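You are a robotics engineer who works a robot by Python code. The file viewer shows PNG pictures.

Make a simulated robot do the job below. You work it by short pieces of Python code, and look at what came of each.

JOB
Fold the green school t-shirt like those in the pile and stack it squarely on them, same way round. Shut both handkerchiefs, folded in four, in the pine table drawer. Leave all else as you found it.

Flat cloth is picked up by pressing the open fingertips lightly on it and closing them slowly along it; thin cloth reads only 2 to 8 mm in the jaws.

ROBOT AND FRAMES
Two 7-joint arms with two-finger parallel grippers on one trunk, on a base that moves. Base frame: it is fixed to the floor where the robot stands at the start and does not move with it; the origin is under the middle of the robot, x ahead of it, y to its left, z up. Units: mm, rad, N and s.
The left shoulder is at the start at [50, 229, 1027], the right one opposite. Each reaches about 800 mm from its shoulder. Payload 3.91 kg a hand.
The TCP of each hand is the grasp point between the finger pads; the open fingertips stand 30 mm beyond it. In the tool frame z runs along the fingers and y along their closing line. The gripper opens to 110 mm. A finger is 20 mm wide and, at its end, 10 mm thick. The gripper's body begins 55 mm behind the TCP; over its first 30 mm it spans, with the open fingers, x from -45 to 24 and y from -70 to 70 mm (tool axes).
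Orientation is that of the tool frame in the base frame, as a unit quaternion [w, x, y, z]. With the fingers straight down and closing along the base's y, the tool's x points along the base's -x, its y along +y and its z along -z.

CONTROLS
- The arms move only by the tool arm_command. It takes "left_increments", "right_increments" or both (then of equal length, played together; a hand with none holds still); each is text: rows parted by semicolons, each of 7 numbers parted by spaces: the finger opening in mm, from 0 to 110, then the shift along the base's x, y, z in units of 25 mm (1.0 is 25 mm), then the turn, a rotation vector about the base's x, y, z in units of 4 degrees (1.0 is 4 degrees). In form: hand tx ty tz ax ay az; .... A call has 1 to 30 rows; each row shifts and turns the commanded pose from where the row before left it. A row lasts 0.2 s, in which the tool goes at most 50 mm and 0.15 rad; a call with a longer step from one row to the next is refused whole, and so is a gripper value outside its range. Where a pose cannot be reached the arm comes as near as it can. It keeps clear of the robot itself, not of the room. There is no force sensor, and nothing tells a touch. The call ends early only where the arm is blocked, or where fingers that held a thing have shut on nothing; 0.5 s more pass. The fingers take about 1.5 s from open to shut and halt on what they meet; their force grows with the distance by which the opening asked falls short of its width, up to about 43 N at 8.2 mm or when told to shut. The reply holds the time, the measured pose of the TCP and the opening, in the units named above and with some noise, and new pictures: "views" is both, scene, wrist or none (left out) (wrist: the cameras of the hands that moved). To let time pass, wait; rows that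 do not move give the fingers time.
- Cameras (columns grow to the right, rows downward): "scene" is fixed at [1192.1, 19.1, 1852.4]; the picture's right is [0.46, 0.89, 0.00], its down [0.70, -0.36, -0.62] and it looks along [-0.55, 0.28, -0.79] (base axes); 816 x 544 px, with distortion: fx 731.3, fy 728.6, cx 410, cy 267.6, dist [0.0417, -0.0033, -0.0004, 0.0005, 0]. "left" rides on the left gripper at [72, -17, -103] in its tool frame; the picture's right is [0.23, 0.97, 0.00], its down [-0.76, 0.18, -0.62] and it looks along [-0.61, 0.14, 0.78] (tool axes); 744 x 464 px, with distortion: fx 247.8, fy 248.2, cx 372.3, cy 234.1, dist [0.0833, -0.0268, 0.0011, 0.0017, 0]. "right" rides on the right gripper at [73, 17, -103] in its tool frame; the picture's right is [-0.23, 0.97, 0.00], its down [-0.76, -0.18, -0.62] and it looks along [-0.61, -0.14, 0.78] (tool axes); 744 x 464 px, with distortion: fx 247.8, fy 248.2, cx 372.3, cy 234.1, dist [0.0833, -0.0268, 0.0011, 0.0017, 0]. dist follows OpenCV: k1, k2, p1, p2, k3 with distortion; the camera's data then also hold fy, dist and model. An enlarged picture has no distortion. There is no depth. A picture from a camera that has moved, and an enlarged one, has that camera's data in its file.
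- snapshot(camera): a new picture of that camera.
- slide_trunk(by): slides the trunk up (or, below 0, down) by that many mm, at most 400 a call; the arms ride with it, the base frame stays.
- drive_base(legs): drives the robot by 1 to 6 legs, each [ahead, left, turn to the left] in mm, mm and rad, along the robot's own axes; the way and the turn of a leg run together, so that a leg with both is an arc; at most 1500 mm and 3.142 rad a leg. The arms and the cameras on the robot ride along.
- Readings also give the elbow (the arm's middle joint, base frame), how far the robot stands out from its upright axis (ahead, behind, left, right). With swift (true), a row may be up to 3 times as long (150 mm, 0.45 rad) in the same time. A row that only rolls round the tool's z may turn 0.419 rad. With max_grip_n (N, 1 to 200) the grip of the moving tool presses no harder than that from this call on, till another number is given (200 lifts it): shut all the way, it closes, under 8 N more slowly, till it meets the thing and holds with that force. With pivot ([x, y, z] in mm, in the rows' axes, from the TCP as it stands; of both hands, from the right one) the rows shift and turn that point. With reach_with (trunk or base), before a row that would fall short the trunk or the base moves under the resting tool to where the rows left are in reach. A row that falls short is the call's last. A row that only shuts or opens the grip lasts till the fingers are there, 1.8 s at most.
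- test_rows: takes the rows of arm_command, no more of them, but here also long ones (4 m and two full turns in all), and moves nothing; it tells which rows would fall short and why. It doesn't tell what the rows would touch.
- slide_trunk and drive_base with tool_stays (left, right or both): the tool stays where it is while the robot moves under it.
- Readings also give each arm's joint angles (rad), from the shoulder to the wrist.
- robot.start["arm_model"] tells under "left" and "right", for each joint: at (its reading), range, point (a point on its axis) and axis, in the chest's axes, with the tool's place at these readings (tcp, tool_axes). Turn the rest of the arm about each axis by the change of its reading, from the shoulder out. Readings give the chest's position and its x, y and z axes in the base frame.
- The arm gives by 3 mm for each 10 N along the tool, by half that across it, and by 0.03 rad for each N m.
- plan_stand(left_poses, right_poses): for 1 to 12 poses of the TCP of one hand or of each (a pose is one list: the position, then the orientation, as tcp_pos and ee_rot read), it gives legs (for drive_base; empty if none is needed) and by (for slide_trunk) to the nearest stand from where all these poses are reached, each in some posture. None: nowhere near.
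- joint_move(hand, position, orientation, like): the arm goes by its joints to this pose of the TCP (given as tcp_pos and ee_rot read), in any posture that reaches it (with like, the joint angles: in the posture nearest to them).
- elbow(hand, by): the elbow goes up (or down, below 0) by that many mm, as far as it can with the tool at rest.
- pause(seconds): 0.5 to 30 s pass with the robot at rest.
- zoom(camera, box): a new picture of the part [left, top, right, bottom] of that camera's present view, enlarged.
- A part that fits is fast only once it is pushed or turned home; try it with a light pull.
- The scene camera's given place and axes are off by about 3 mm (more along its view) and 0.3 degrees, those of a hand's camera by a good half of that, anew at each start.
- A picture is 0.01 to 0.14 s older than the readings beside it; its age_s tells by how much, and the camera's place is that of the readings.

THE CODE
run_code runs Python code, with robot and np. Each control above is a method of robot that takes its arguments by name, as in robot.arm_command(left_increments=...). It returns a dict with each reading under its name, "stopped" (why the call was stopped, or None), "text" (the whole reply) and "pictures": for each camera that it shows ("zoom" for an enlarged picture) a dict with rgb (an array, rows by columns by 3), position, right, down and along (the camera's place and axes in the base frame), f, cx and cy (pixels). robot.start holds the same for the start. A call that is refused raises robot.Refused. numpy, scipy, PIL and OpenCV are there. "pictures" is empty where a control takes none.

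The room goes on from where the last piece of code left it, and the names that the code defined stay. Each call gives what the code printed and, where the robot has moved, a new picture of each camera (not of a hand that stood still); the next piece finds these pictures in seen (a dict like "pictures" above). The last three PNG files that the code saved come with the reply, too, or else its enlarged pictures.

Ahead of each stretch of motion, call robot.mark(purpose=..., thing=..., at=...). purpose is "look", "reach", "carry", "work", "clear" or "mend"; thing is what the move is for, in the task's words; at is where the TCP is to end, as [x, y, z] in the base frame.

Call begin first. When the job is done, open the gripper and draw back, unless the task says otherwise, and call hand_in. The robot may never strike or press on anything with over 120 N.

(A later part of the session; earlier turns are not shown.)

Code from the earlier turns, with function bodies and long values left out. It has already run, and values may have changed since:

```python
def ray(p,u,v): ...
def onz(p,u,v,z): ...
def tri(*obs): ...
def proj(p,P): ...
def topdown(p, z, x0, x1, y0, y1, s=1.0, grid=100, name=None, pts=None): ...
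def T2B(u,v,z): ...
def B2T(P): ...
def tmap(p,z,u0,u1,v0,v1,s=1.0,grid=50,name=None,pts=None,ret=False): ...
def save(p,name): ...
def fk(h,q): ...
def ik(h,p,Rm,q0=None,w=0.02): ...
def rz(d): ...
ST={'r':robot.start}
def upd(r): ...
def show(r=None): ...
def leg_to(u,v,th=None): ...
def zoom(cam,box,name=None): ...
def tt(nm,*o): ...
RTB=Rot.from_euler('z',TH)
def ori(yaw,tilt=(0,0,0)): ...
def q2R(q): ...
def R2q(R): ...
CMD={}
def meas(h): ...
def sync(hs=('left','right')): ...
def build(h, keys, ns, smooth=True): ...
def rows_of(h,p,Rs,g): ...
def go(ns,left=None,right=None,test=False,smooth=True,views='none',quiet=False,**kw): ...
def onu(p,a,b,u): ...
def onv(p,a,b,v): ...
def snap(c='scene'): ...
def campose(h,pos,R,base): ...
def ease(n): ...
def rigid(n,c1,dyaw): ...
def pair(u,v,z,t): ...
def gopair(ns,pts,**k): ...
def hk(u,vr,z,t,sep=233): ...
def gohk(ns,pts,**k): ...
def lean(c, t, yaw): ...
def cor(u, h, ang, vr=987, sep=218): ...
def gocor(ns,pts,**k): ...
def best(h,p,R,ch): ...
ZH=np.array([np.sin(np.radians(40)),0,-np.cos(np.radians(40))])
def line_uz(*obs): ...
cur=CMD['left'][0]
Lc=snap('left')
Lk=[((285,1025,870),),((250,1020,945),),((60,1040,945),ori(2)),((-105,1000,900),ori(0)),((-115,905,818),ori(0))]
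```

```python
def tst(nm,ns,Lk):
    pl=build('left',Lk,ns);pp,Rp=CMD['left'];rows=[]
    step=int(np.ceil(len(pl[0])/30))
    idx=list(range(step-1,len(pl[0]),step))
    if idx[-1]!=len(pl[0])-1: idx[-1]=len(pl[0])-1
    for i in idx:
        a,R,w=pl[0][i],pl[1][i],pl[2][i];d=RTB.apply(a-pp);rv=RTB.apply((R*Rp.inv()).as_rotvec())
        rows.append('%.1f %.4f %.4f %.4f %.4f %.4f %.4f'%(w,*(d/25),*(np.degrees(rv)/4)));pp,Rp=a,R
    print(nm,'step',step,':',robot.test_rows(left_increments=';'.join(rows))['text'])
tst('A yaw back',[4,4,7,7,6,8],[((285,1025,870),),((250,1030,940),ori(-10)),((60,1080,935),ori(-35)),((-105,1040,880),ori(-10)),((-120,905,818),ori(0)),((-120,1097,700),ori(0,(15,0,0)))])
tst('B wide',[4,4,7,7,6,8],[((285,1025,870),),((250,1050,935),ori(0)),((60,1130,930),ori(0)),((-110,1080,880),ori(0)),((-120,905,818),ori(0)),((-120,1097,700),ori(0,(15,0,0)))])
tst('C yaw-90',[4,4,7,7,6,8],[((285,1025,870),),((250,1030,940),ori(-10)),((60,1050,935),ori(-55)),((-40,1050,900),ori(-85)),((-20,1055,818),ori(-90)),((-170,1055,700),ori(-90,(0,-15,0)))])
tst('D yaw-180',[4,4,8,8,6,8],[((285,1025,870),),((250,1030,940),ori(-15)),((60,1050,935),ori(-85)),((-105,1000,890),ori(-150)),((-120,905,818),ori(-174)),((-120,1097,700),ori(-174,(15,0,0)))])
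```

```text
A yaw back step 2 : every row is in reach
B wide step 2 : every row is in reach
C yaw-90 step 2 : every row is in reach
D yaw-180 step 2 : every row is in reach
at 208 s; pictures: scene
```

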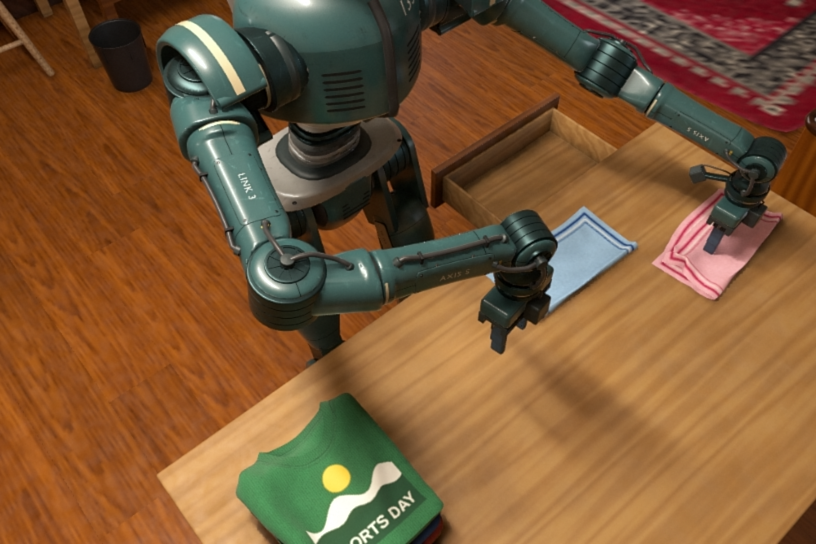

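```python
robot.mark(purpose='work',thing='pink handkerchief',at=T2B(250,1050,938).tolist())
go([1,8],[((291,1025,802.5),),(None,None,0)])
zoom('left',[240,60,540,290],'a.png')
if ST['r']['left_gripper_width']>2.8:
    go([5,5],[((287,1026,872),),((250,1045,938),ori(0))])
    zoom('scene',[640,70,816,270],'b.png');zoom('left',[260,60,520,260],'c.png')
```

```text
left [ 292.02 1026.61  805.  ] err [1.02 1.61 2.5 ] rot [ 0.11 -0.12 -0.15] w 1.7 t 211.5
at 212 s; pictures: scene, left, a.png
```

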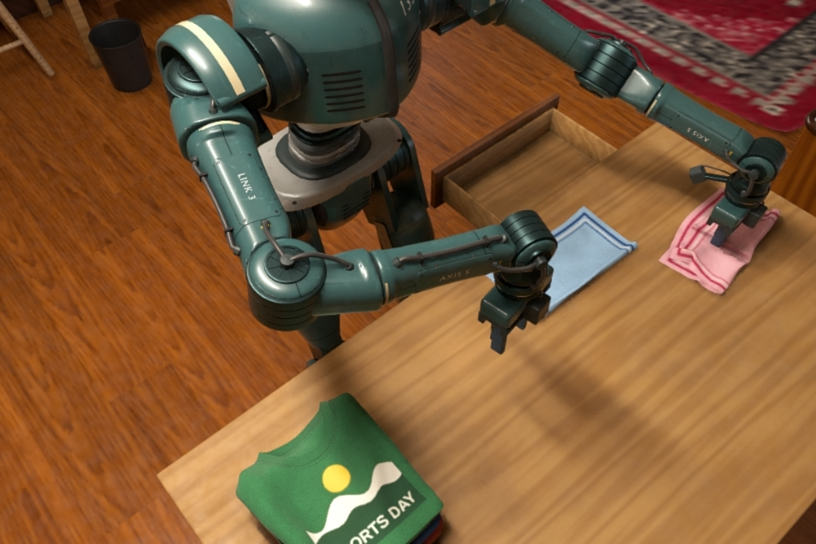

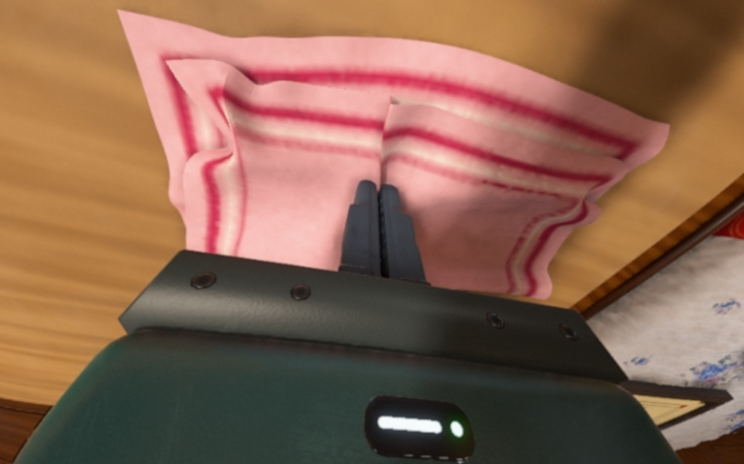

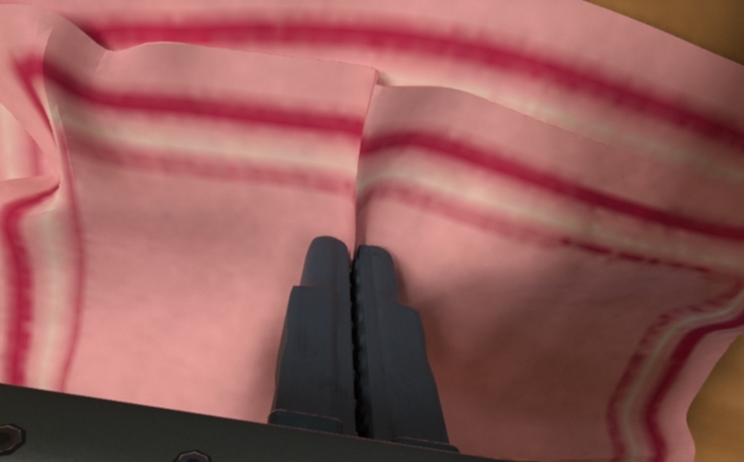

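```python
Z=zoom('scene',[645,175,795,305],'a.png');Lc=snap('left');tmap(Lc,777,180,400,880,1220,3,name='b.png');zoom('left',[300,70,470,200],'c.png');
```

```text
at 212 s; pictures: a.png, b.png, c.png
```

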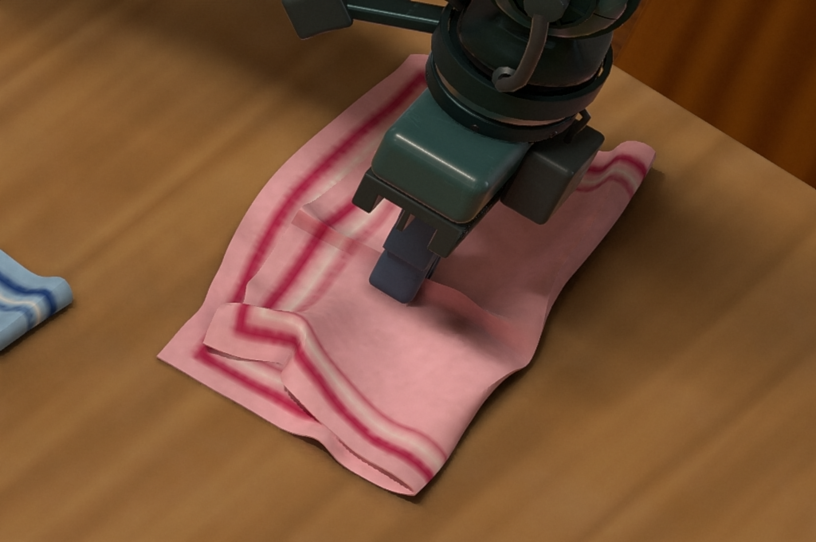

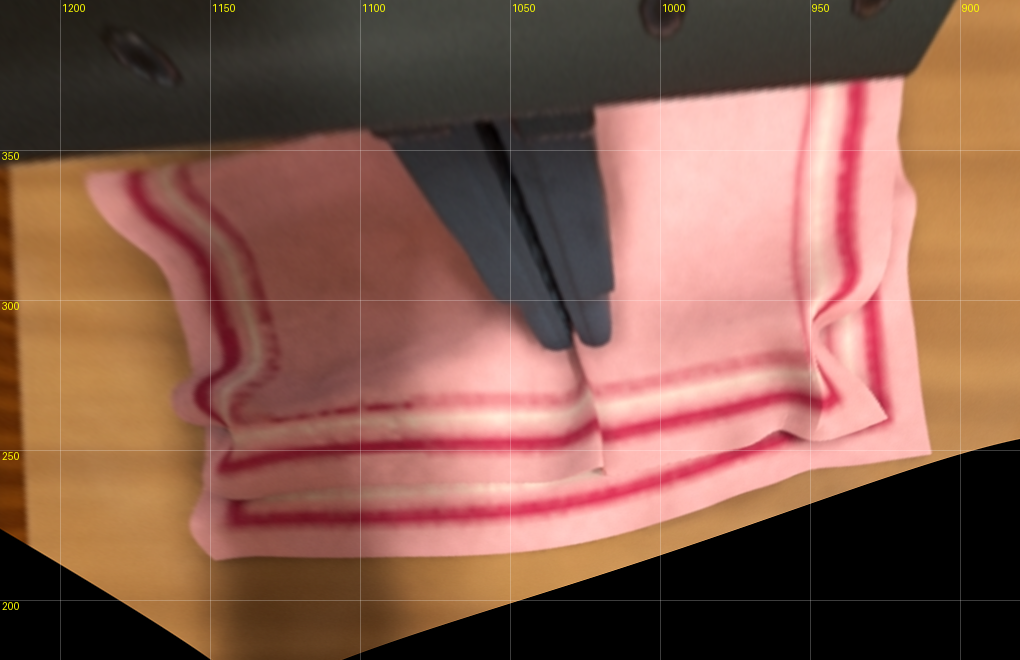

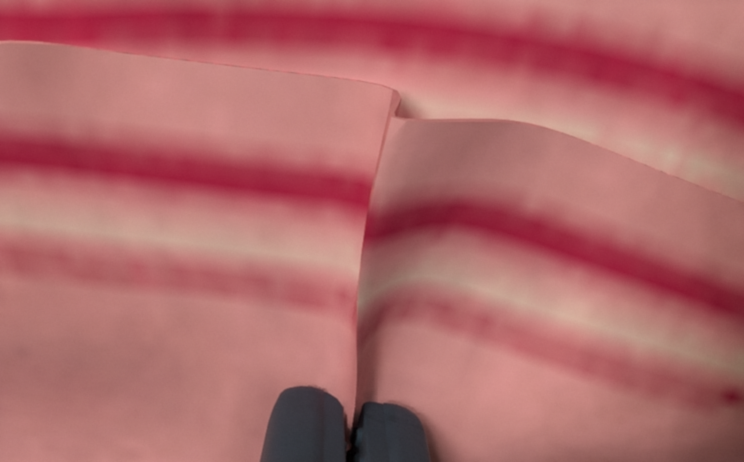

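```python
robot.mark(purpose='mend',thing='pink handkerchief',at=T2B(273,1023,806).tolist())
Op=ori(5.5,(-0.6,0,0))
go([2,3,2],[((288,1025,812),Op),((274,1022,812),),((273,1022,804.3),)])
go([4,3],[((273,1022,804.0),None,24),((279,1025,816),None,52)],smooth=False)
Z=zoom('scene',[635,165,795,305],'a.png');Lc=snap('left');tmap(Lc,777,180,400,880,1220,3,name='b.png',pts=[(279,1025)]);
```

```text
left [ 273.03 1023.37  804.9 ] err [0.03 1.37 0.6 ] rot [ 0.   -0.3  -0.15] w 1.7 t 213.4
left [ 278.7  1026.84  815.6 ] err [-0.3   1.84 -0.4 ] rot [-0.09  0.05 -0.03] w 52.1 t 216.0
at 216 s; pictures: scene, left, a.png, b.png
```

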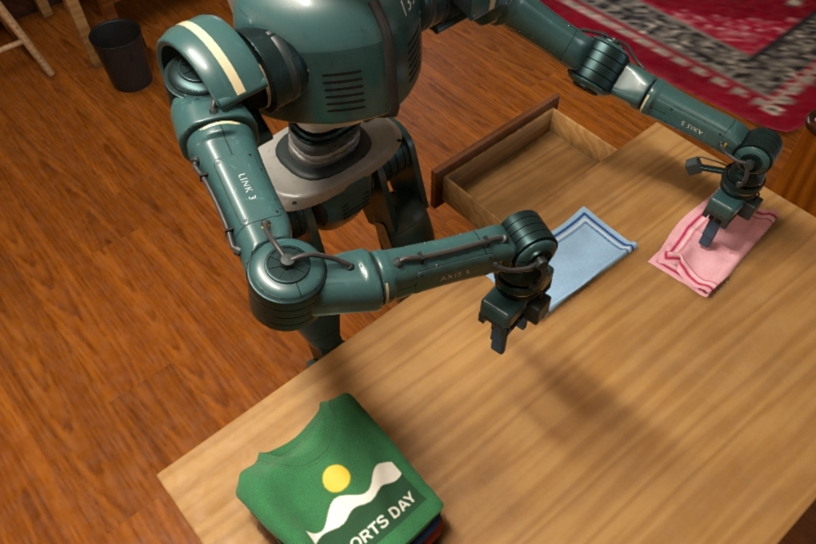

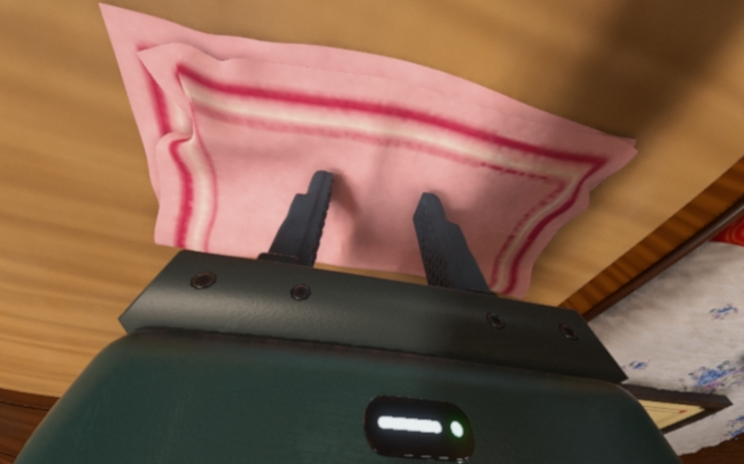

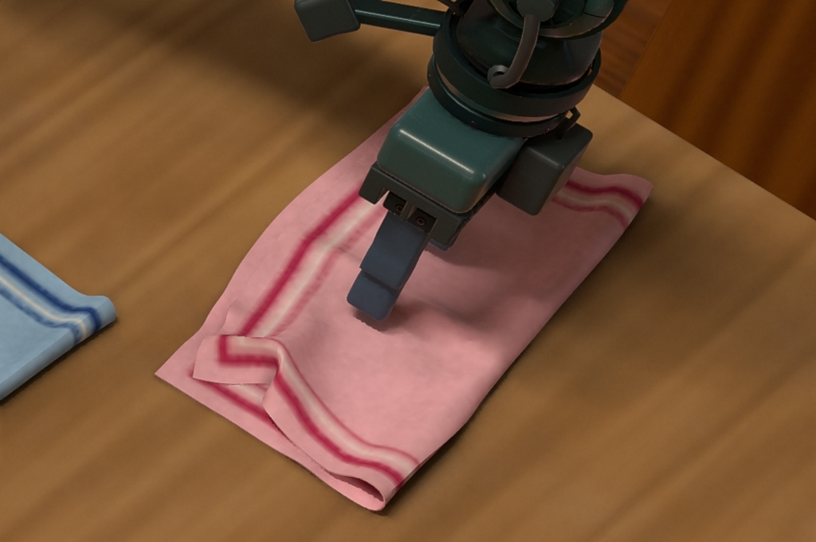

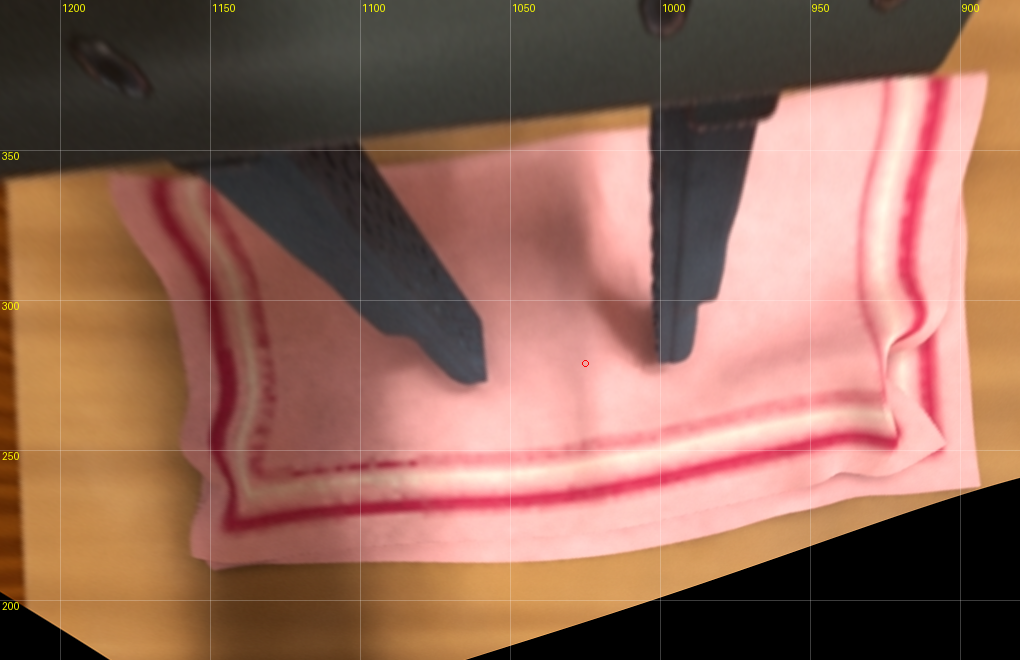

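```python
robot.mark(purpose='work',thing='pink handkerchief',at=T2B(283,1023,805).tolist())
go([3],[((283,1023,798.5),)])
go([10],[(None,None,0)])
zoom('left',[240,60,540,290],'a.png');zoom('scene',[635,165,795,305],'b.png');
```

```text
left [ 282.94 1024.79  804.7 ] err [-0.06  1.79  6.2 ] rot [-0.34 -0.28 -0.15] w 52.1 t 216.8
left [ 284.78 1024.75  804.7 ] err [1.78 1.75 6.2 ] rot [ 0.21 -0.66 -0.14] w 3.0 t 225.6
at 226 s; pictures: scene, left, a.png, b.png
```

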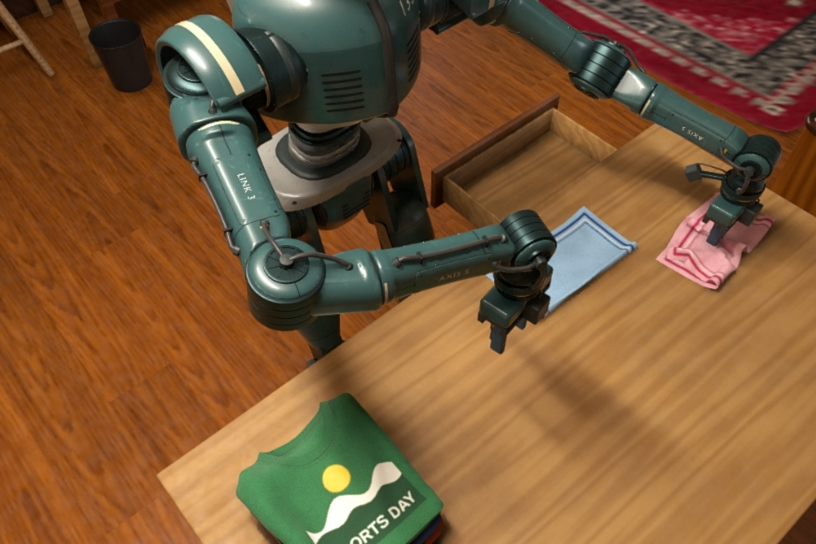

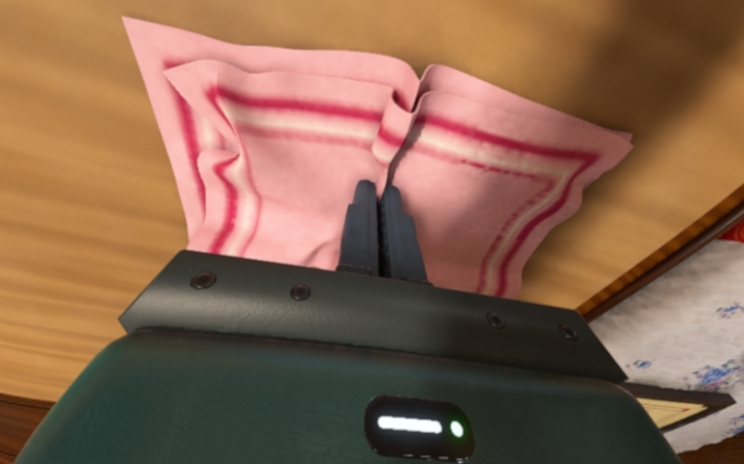

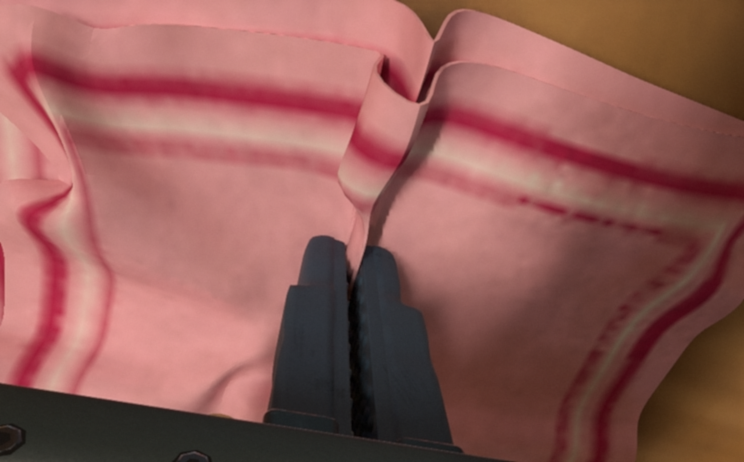

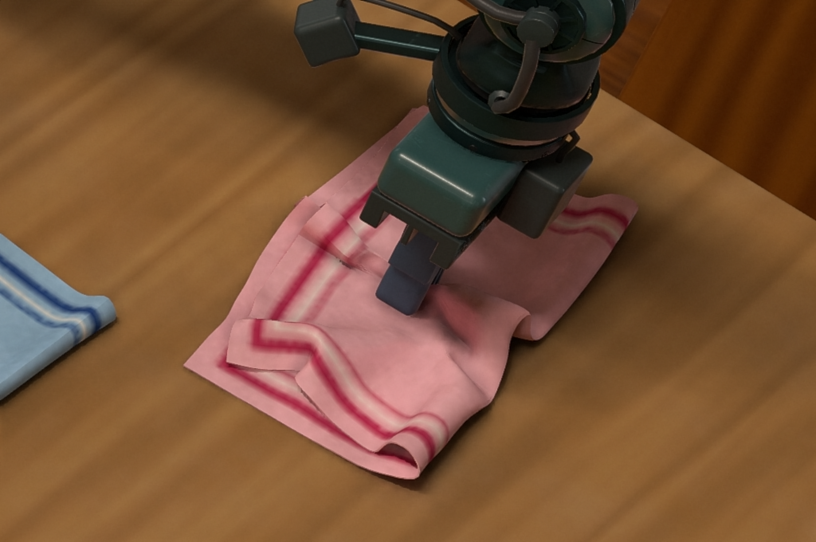

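```python
robot.mark(purpose='work',thing='pink handkerchief',at=T2B(250,1045,938).tolist())
go([5,5],[((281,1024,872),ori(5)),((250,1045,938),ori(0))])
zoom('scene',[660,90,816,250],'b.png');zoom('left',[260,60,520,260],'c.png');zoom('right',[560,60,744,260],'a.png');
```

```text
left [ 249.52 1046.61  938.1 ] err [-0.48  1.61  0.1 ] rot [ 0.09 -0.24 -0.21] w 2.9 t 228.0
at 229 s; pictures: scene, left, b.png, c.png, a.png
```

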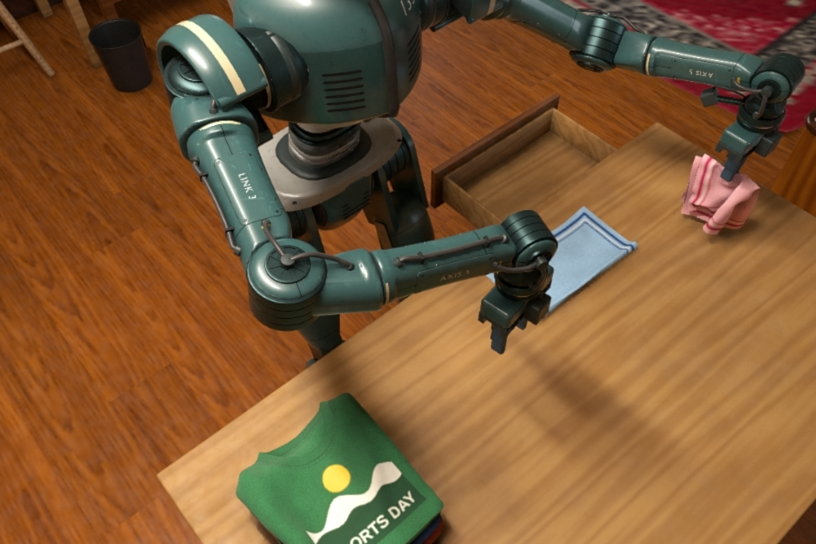

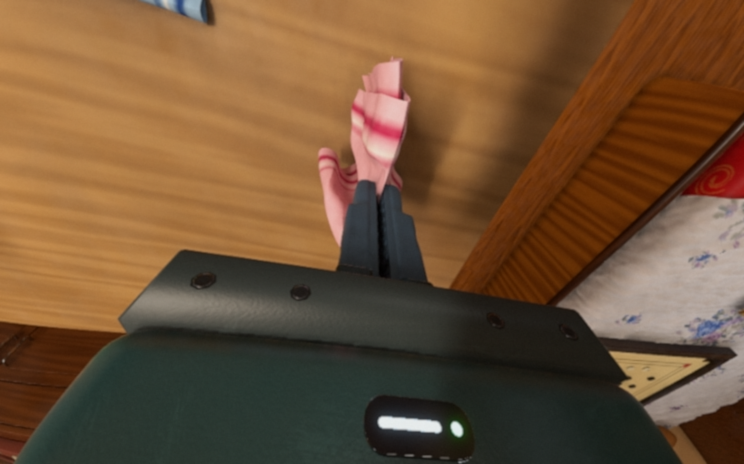

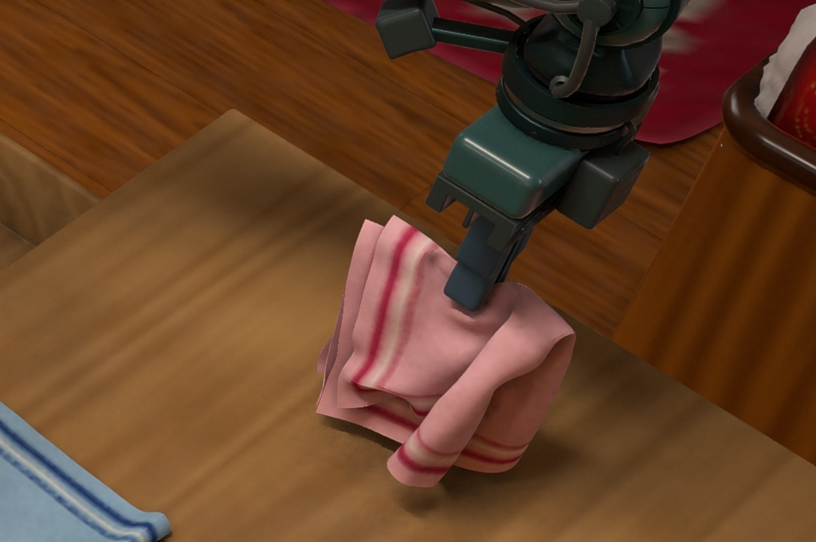

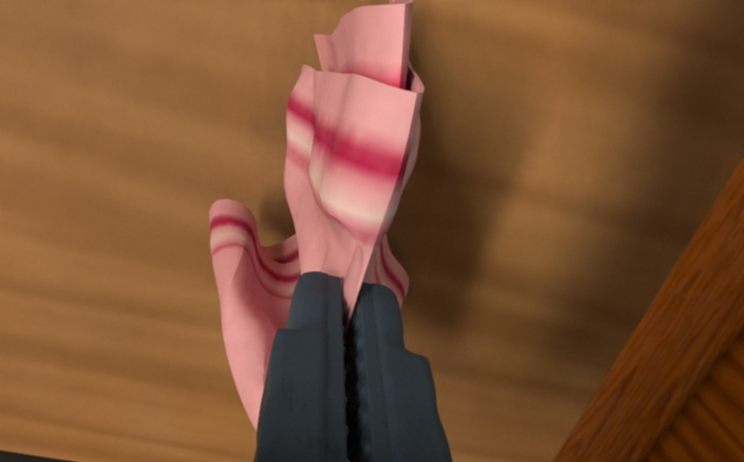

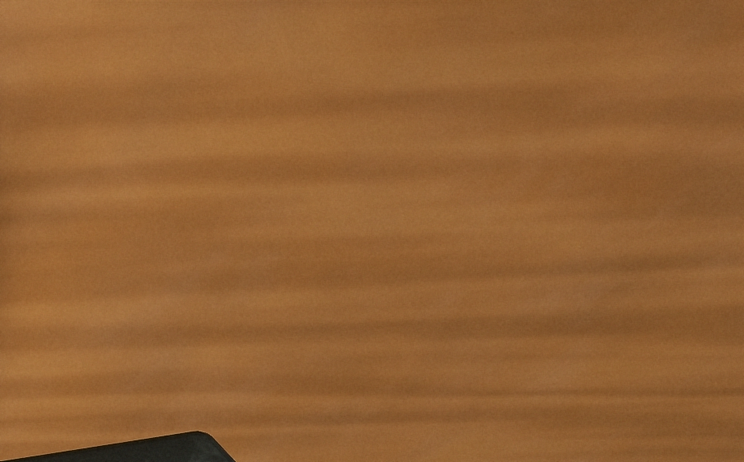

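```python
robot.mark(purpose='carry',thing='pink handkerchief',at=T2B(-115,1080,700).tolist())
Lk=[((70,1120,935),ori(-6)),((-105,1060,915),ori(-6)),((-115,890,835),ori(0))]
L2=[((-115,925,803),ori(0,(-5,0,0))),((-115,1000,748),ori(0,(-12,0,0))),((-115,1080,700),ori(0,(-15,0,0)))]
tst('all',[7,7,8,3,5,6],Lk+L2)
r=go([7,7,8],Lk,test=True)
if 'every row' in r['text']:
    go([7,7,8],Lk);show()
    Zd=zoom('scene',[420,40,660,260],'a.png')
```

```text
all step 2 : every row is in reach
every row is in reach
left [-115.19  890.73  834.8 ] err [-0.19  0.73 -0.2 ] rot [ 0.1  -0.13 -0.09] w 2.9 t 233.7
t 233.7 stopped None base [280.6, 339.8, 0.238] T [-225.93  525.51] chest z 1237.0
left [-115.19  890.73  834.8 ] w 2.9 q [-0.86  0.08  0.55  2.4  -2.68  1.64  2.84] elb [-400.42  794.1  1022.9 ]
right [233.59 492.04 969.  ] w 44.8 q [ 1.43  0.35 -1.63  1.58  1.44 -1.46  1.09] elb [ 119.36  215.29 1194.  ]
at 234 s; pictures: scene, left, a.png
```

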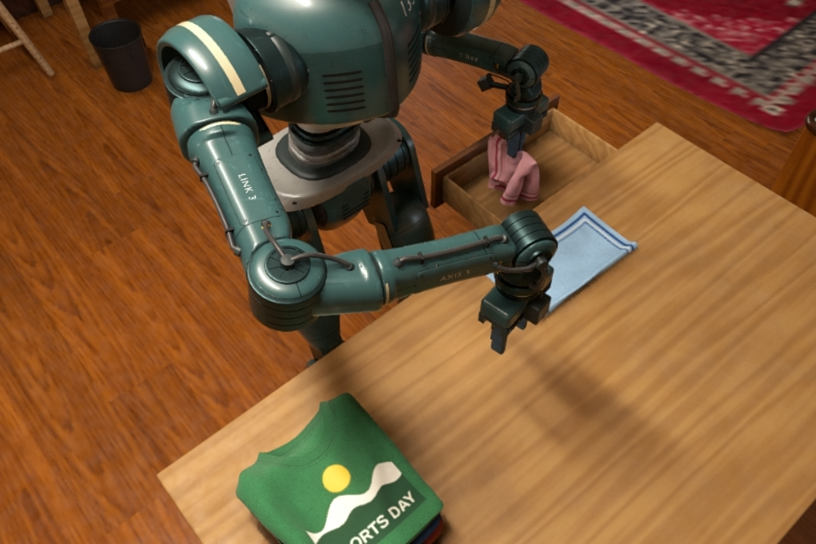

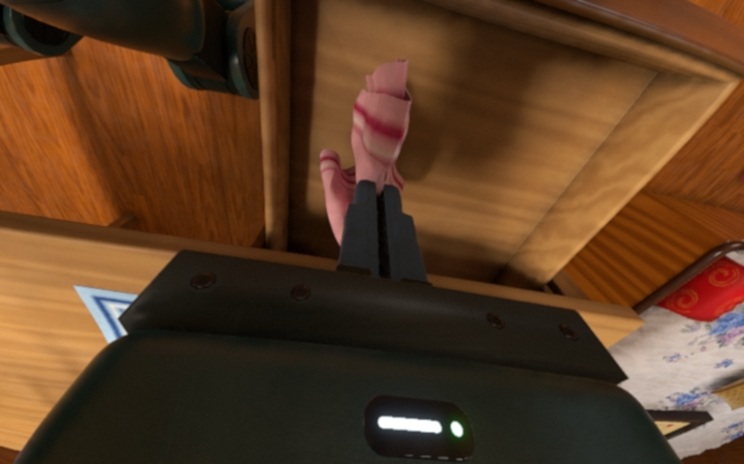

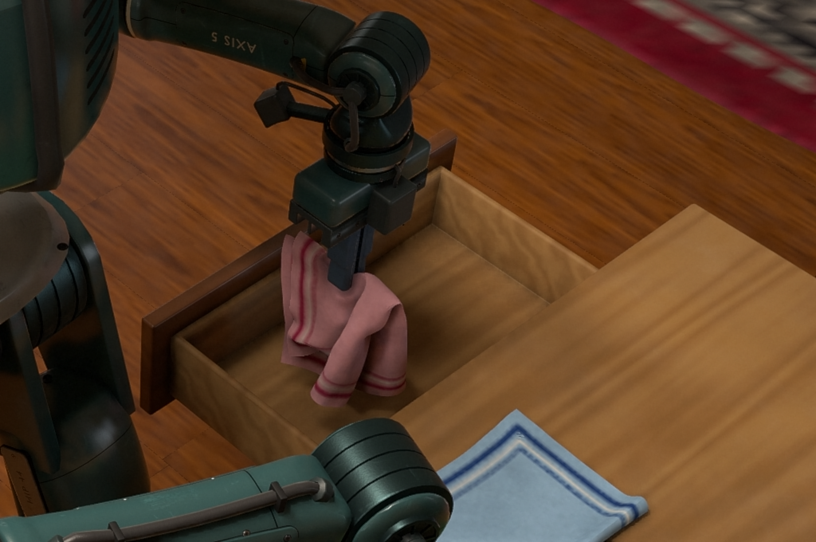

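```python
Lc=snap('left')
fl=tt('floor corner',(Zd,432,222),(Lc,657,71));tp=tt('top corner',(Zd,437,174),(Lc,733,81))
print('left cam only',B2T(onz(Lc,657,71,fl[2])),B2T(onz(Lc,505,265,fl[2])),B2T(onz(Lc,733,81,tp[2])),'right wall',B2T(onz(Lc,272,30,tp[2])),B2T(onz(Lc,276,240,tp[2])))
go([3,5,4],[((-117,925,803),ori(0,(-5,0,0))),((-117,1000,750),ori(0,(-12,0,0))),((-117,1060,718),ori(0,(-15,0,0)))])
Zd=zoom('scene',[450,70,650,240],'a.png');zoom('left',[140,10,520,280],'b.png');
```

```text
floor corner [-211.63 1134.22  661.75] [4.1 4.1]
top corner [-215.4  1135.22  721.4 ] [1.4 1.4]
left cam only [-211.56 1128.7   661.75] [  41.02 1136.47  661.75] [-214.99 1133.16  721.4 ] right wall [-170.48  809.76  721.4 ] [ 14.32 808.88 721.4 ]
left [-117.27 1061.15  717.6 ] err [-0.27  1.15 -0.4 ] rot [ 0.07 -0.08  0.02] w 2.9 t 236.9
at 237 s; pictures: scene, left, a.png, b.png
```

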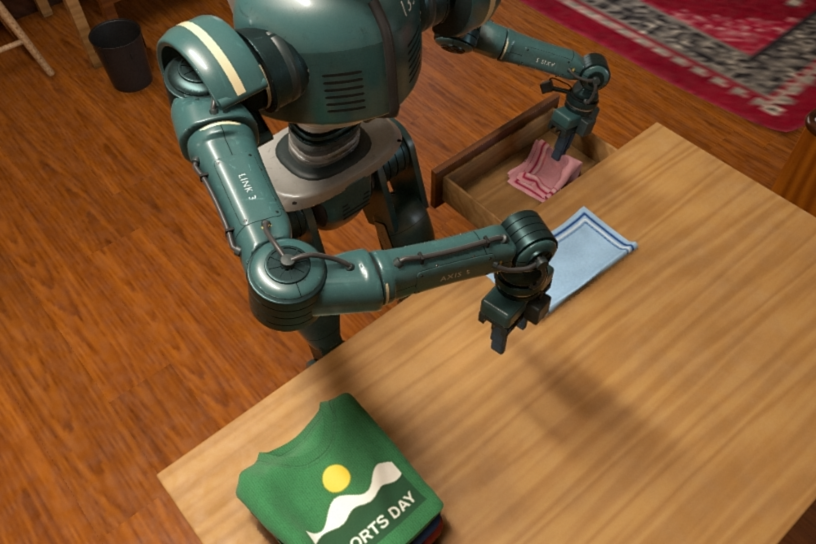

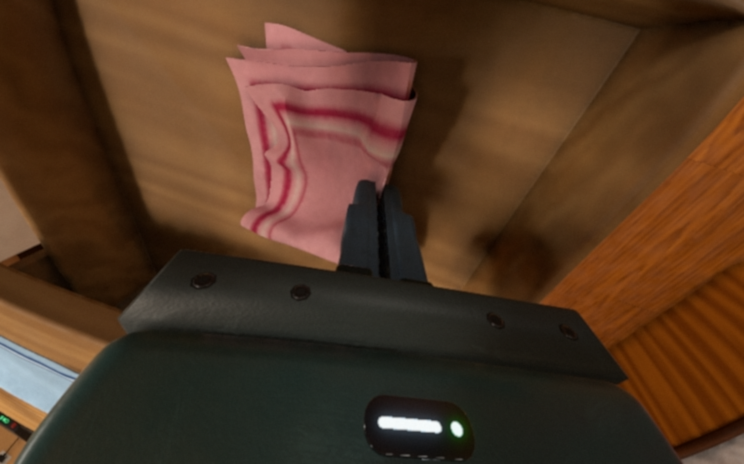

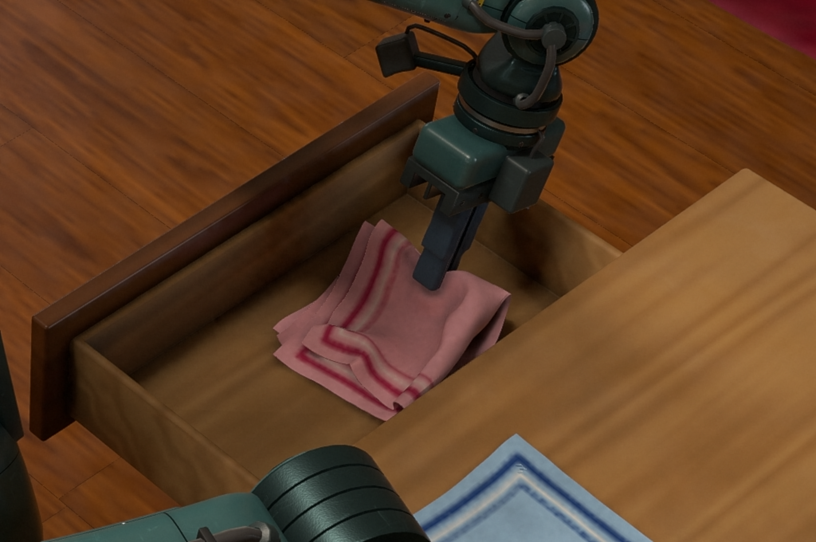

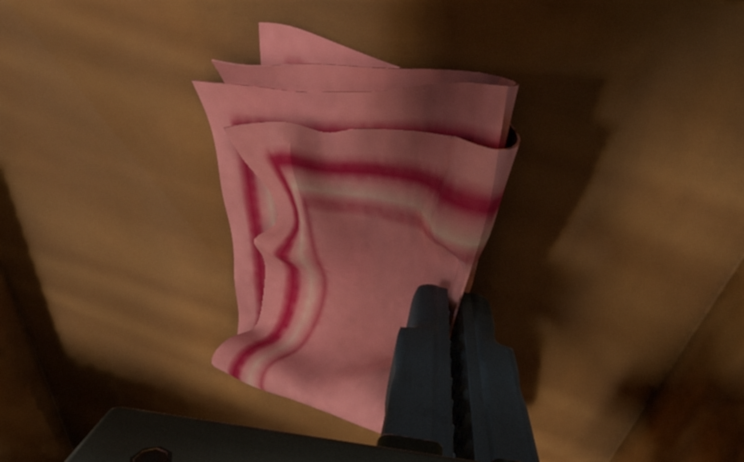

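```python
go([3],[((-117,1082,700),ori(0,(-16,0,0)))])
robot.mark(purpose='clear',thing='pink handkerchief',at=T2B(-115,1085,800).tolist())
go([1,4,4],[(None,None,16),((-117,1090,738),None,20),((-112,1075,805),ori(0,(-4,0,0)),30)])
Zd=zoom('scene',[450,70,650,240],'a.png');Lc=snap('left');tmap(Lc,668,-230,20,900,1160,3,name='b.png');show()
```

```text
left [-117.12 1083.54  699.9 ] err [-0.12  1.54 -0.1 ] rot [0.14 0.03 0.04] w 2.9 t 238.2
left [-112.01 1075.73  805.2 ] err [-0.01  0.73  0.2 ] rot [0.12 0.35 0.14] w 30.8 t 240.8
t 240.8 stopped None base [280.6, 339.8, 0.238] T [-225.93  525.51] chest z 1237.0
left [-112.01 1075.73  805.2 ] w 30.8 q [-0.72  0.45  0.84  1.78 -2.3   1.57  2.53] elb [-349.02  905.98 1023.  ]
right [233.52 492.16 969.  ] w 44.8 q [ 1.43  0.35 -1.63  1.58  1.44 -1.46  1.09] elb [ 119.36  215.29 1194.  ]
at 241 s; pictures: scene, left, a.png, b.png
```

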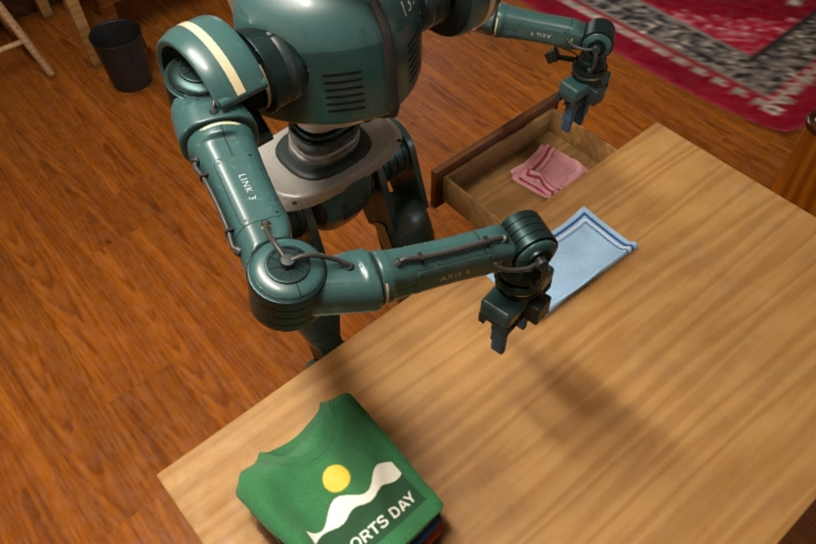

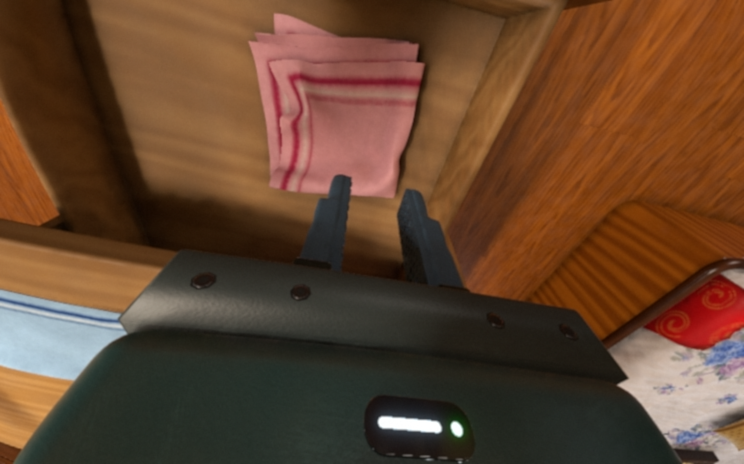

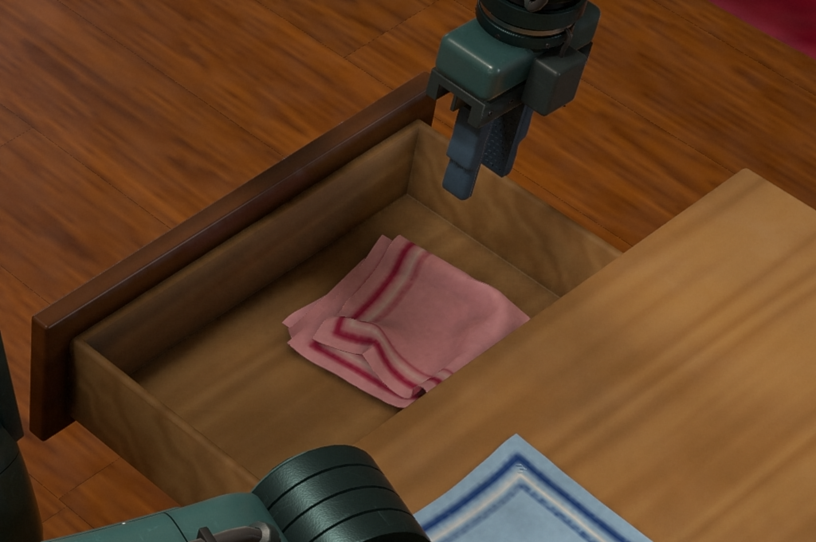

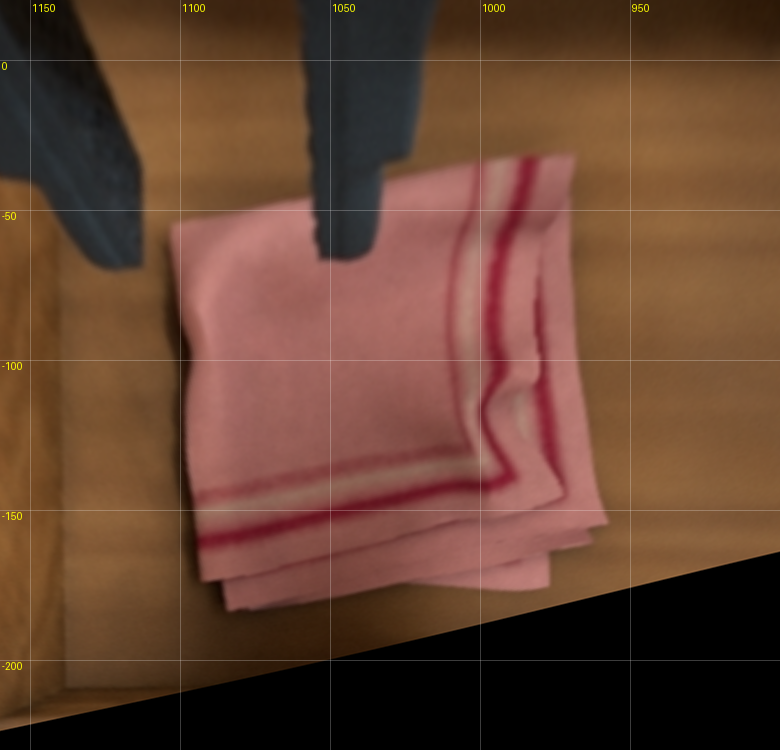

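```python
for y in (0,-179):
    tst('yaw %d'%y,[5,9,9,3,6,9,6,8],[((-70,1060,850),ori(y*0.15),40),((60,930,855),ori(y*0.6)),((130,775,838),ori(y),52),((130,775,805),),((125,790,938),),((-90,900,925),),((-115,838,830),),((-115,960,702),ori(y,(-15,0,0)))])
```

```text
yaw 0 step 2 : left hand would fall short: row 9, 10, 11, 12, 13, 14, 15, 16, 17, 18, 19, 20, 21, 22, 23 (row 9: joint 5, 6, 7 at its end (1 is at the shoulder); short by 31.0 mm and 0.0 rad; another posture of the arm reaches the last pose; with reach_with the robot looks for a place from which the rows are in reach)
yaw -179 step 2 : left hand would fall short: row 19, 20, 21, 22, 23 (row 19: joint 4 at its end (1 is at the shoulder); short by 8.0 mm and 0.0 rad; another posture of the arm reaches the last pose; with reach_with the robot looks for a place from which the rows are in reach)
at 241 s; pictures: scene
```

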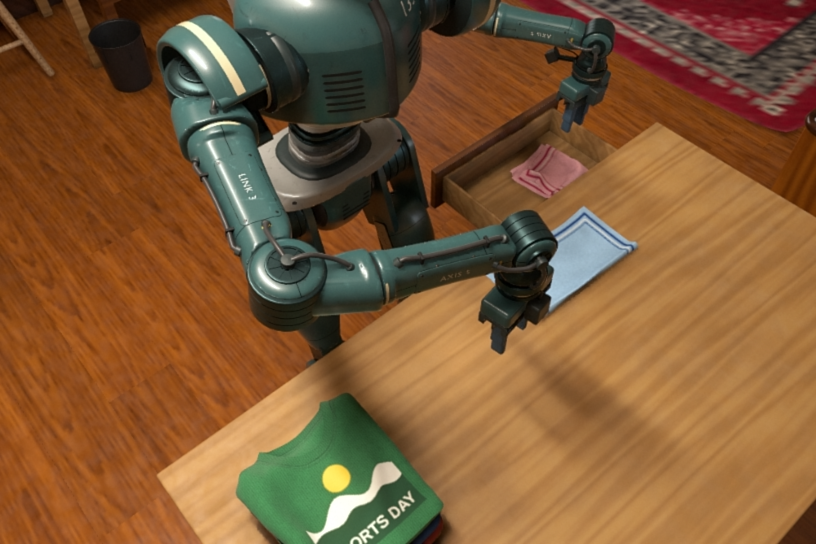

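```python
y=-179
go_in=[((-70,1060,850),ori(y*0.15),40),((60,930,855),ori(y*0.6)),((130,775,838),ori(y),52)]
tst('wide',[5,11,10,3,6,7,7,6,8],go_in+[((130,775,805),),((125,800,938),),((40,980,935),),((-105,990,890),),((-115,842,825),),((-115,960,702),ori(y,(-15,0,0)))])
r=go([6,12,11],go_in,test=True)
if 'every row' in r['text']:
    robot.mark(purpose='reach',thing='blue handkerchief',at=T2B(130,775,806).tolist())
    go([6,12,11],go_in);show()
    Lc=snap('left');tmap(Lc,778,20,240,610,950,3,name='a.png',pts=[(130,775)]);
```

```text
wide step 3 : every row is in reach
Traceback (most recent call last):
  File "code93", line 5, in <module>
    r=go([6,12,11],go_in,test=True)
  File "code10", line 33, in go
    rw={h:rows_of(h,*pl[h]) for h in pl};n=int(sum(ns))
          ~~~~~~~^^^^^^^^^^
  File "code10", line 28, in rows_of
    assert np.linalg.norm(d)<=50 and np.linalg.norm(rv)<=0.15,(h,len(rows),np.linalg.norm(d),np.linalg.norm(rv))
           ^^^^^^^^^^^^^^^^^^^^^^^^^^^^^^^^^^^^^^^^^^^^^^^^^^
AssertionError: ('left', 21, np.float64(20.637472668656965), np.float64(0.15121419274248876))
at 241 s; pictures: scene
```

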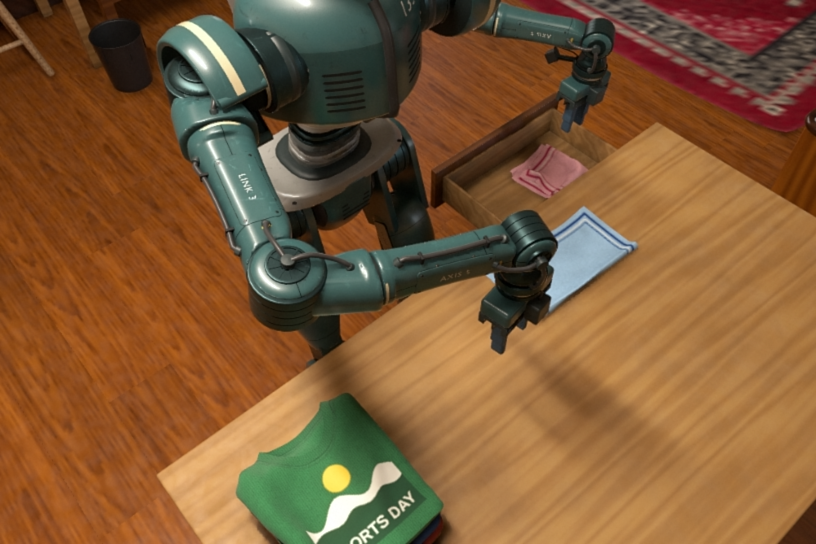

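```python
r=go([6,12,12],go_in,test=True)
if 'every row' in r['text']:
    robot.mark(purpose='reach',thing='blue handkerchief',at=T2B(130,775,806).tolist())
    go([6,12,12],go_in);show()
    Lc=snap('left');tmap(Lc,778,20,240,610,950,3,name='a.png',pts=[(130,775)]);
```

```text
every row is in reach
left [129.65 775.95 837.5 ] err [-0.35  0.95 -0.5 ] rot [ 0.2  -0.25  0.06] w 51.9 t 247.2
t 247.2 stopped None base [280.6, 339.8, 0.238] T [-225.93  525.51] chest z 1237.0
left [129.65 775.95 837.5 ] w 51.9 q [ 0.27  0.78 -0.66  1.97 -2.38  1.65  0.76] elb [-102.96  967.19 1019.  ]
right [233.62 492.14 969.  ] w 44.8 q [ 1.43  0.35 -1.63  1.58  1.44 -1.46  1.09] elb [ 119.36  215.29 1194.  ]
at 247 s; pictures: scene, left, a.png
```

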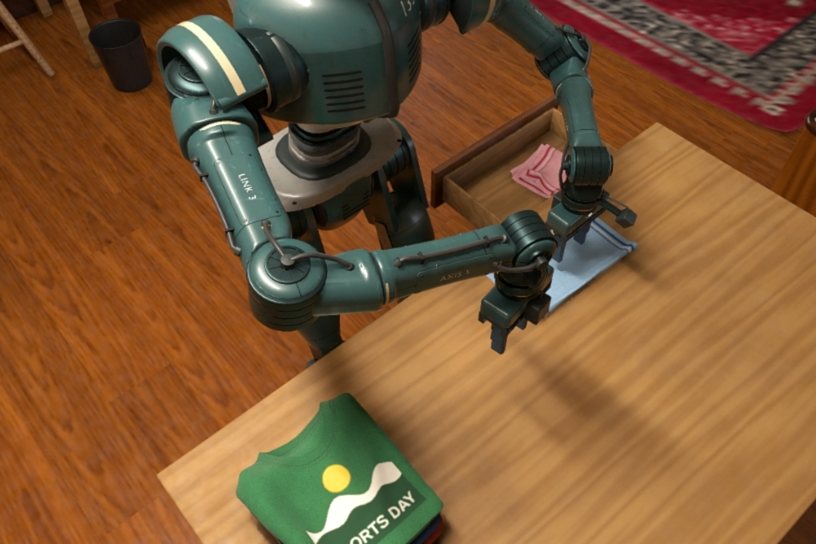

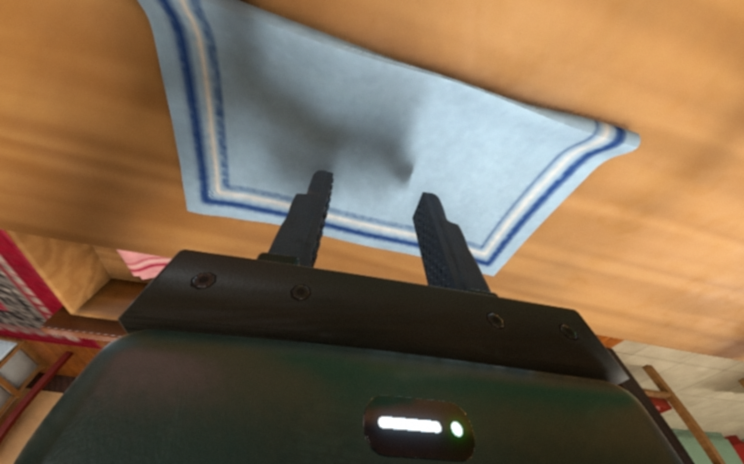

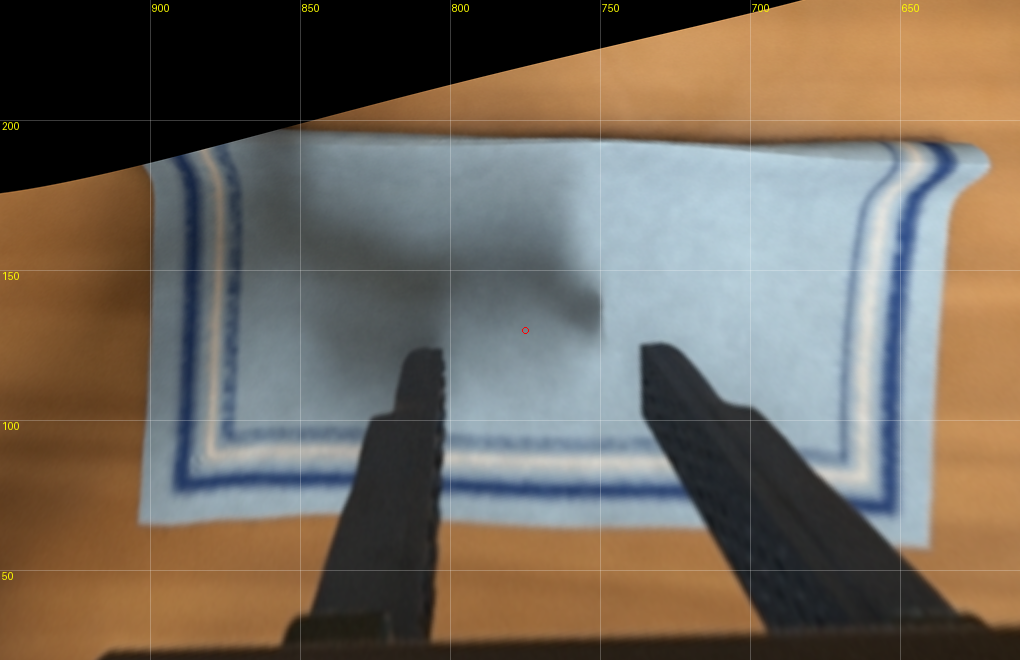

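```python
go([5],[((134,770,800.5),ori(-181.5))])
e=meas('left')[0]-CMD['left'][0]
robot.mark(purpose='work',thing='blue handkerchief',at=T2B(134,770,806).tolist())
go([1,9],[((134,770,800.5+e[2]-6.3),),(None,None,0)])
zoom('left',[200,20,560,290],'a.png');
```

```text
left [133.96 770.8  804.8 ] err [-0.04  0.8   4.3 ] rot [-0.45  0.06  0.01] w 51.7 t 248.5
left [135.36 769.33 804.4 ] err [ 1.36 -0.67  5.9 ] rot [-0.29 -0.42 -0.21] w 2.9 t 256.3
at 256 s; pictures: scene, left, a.png
```

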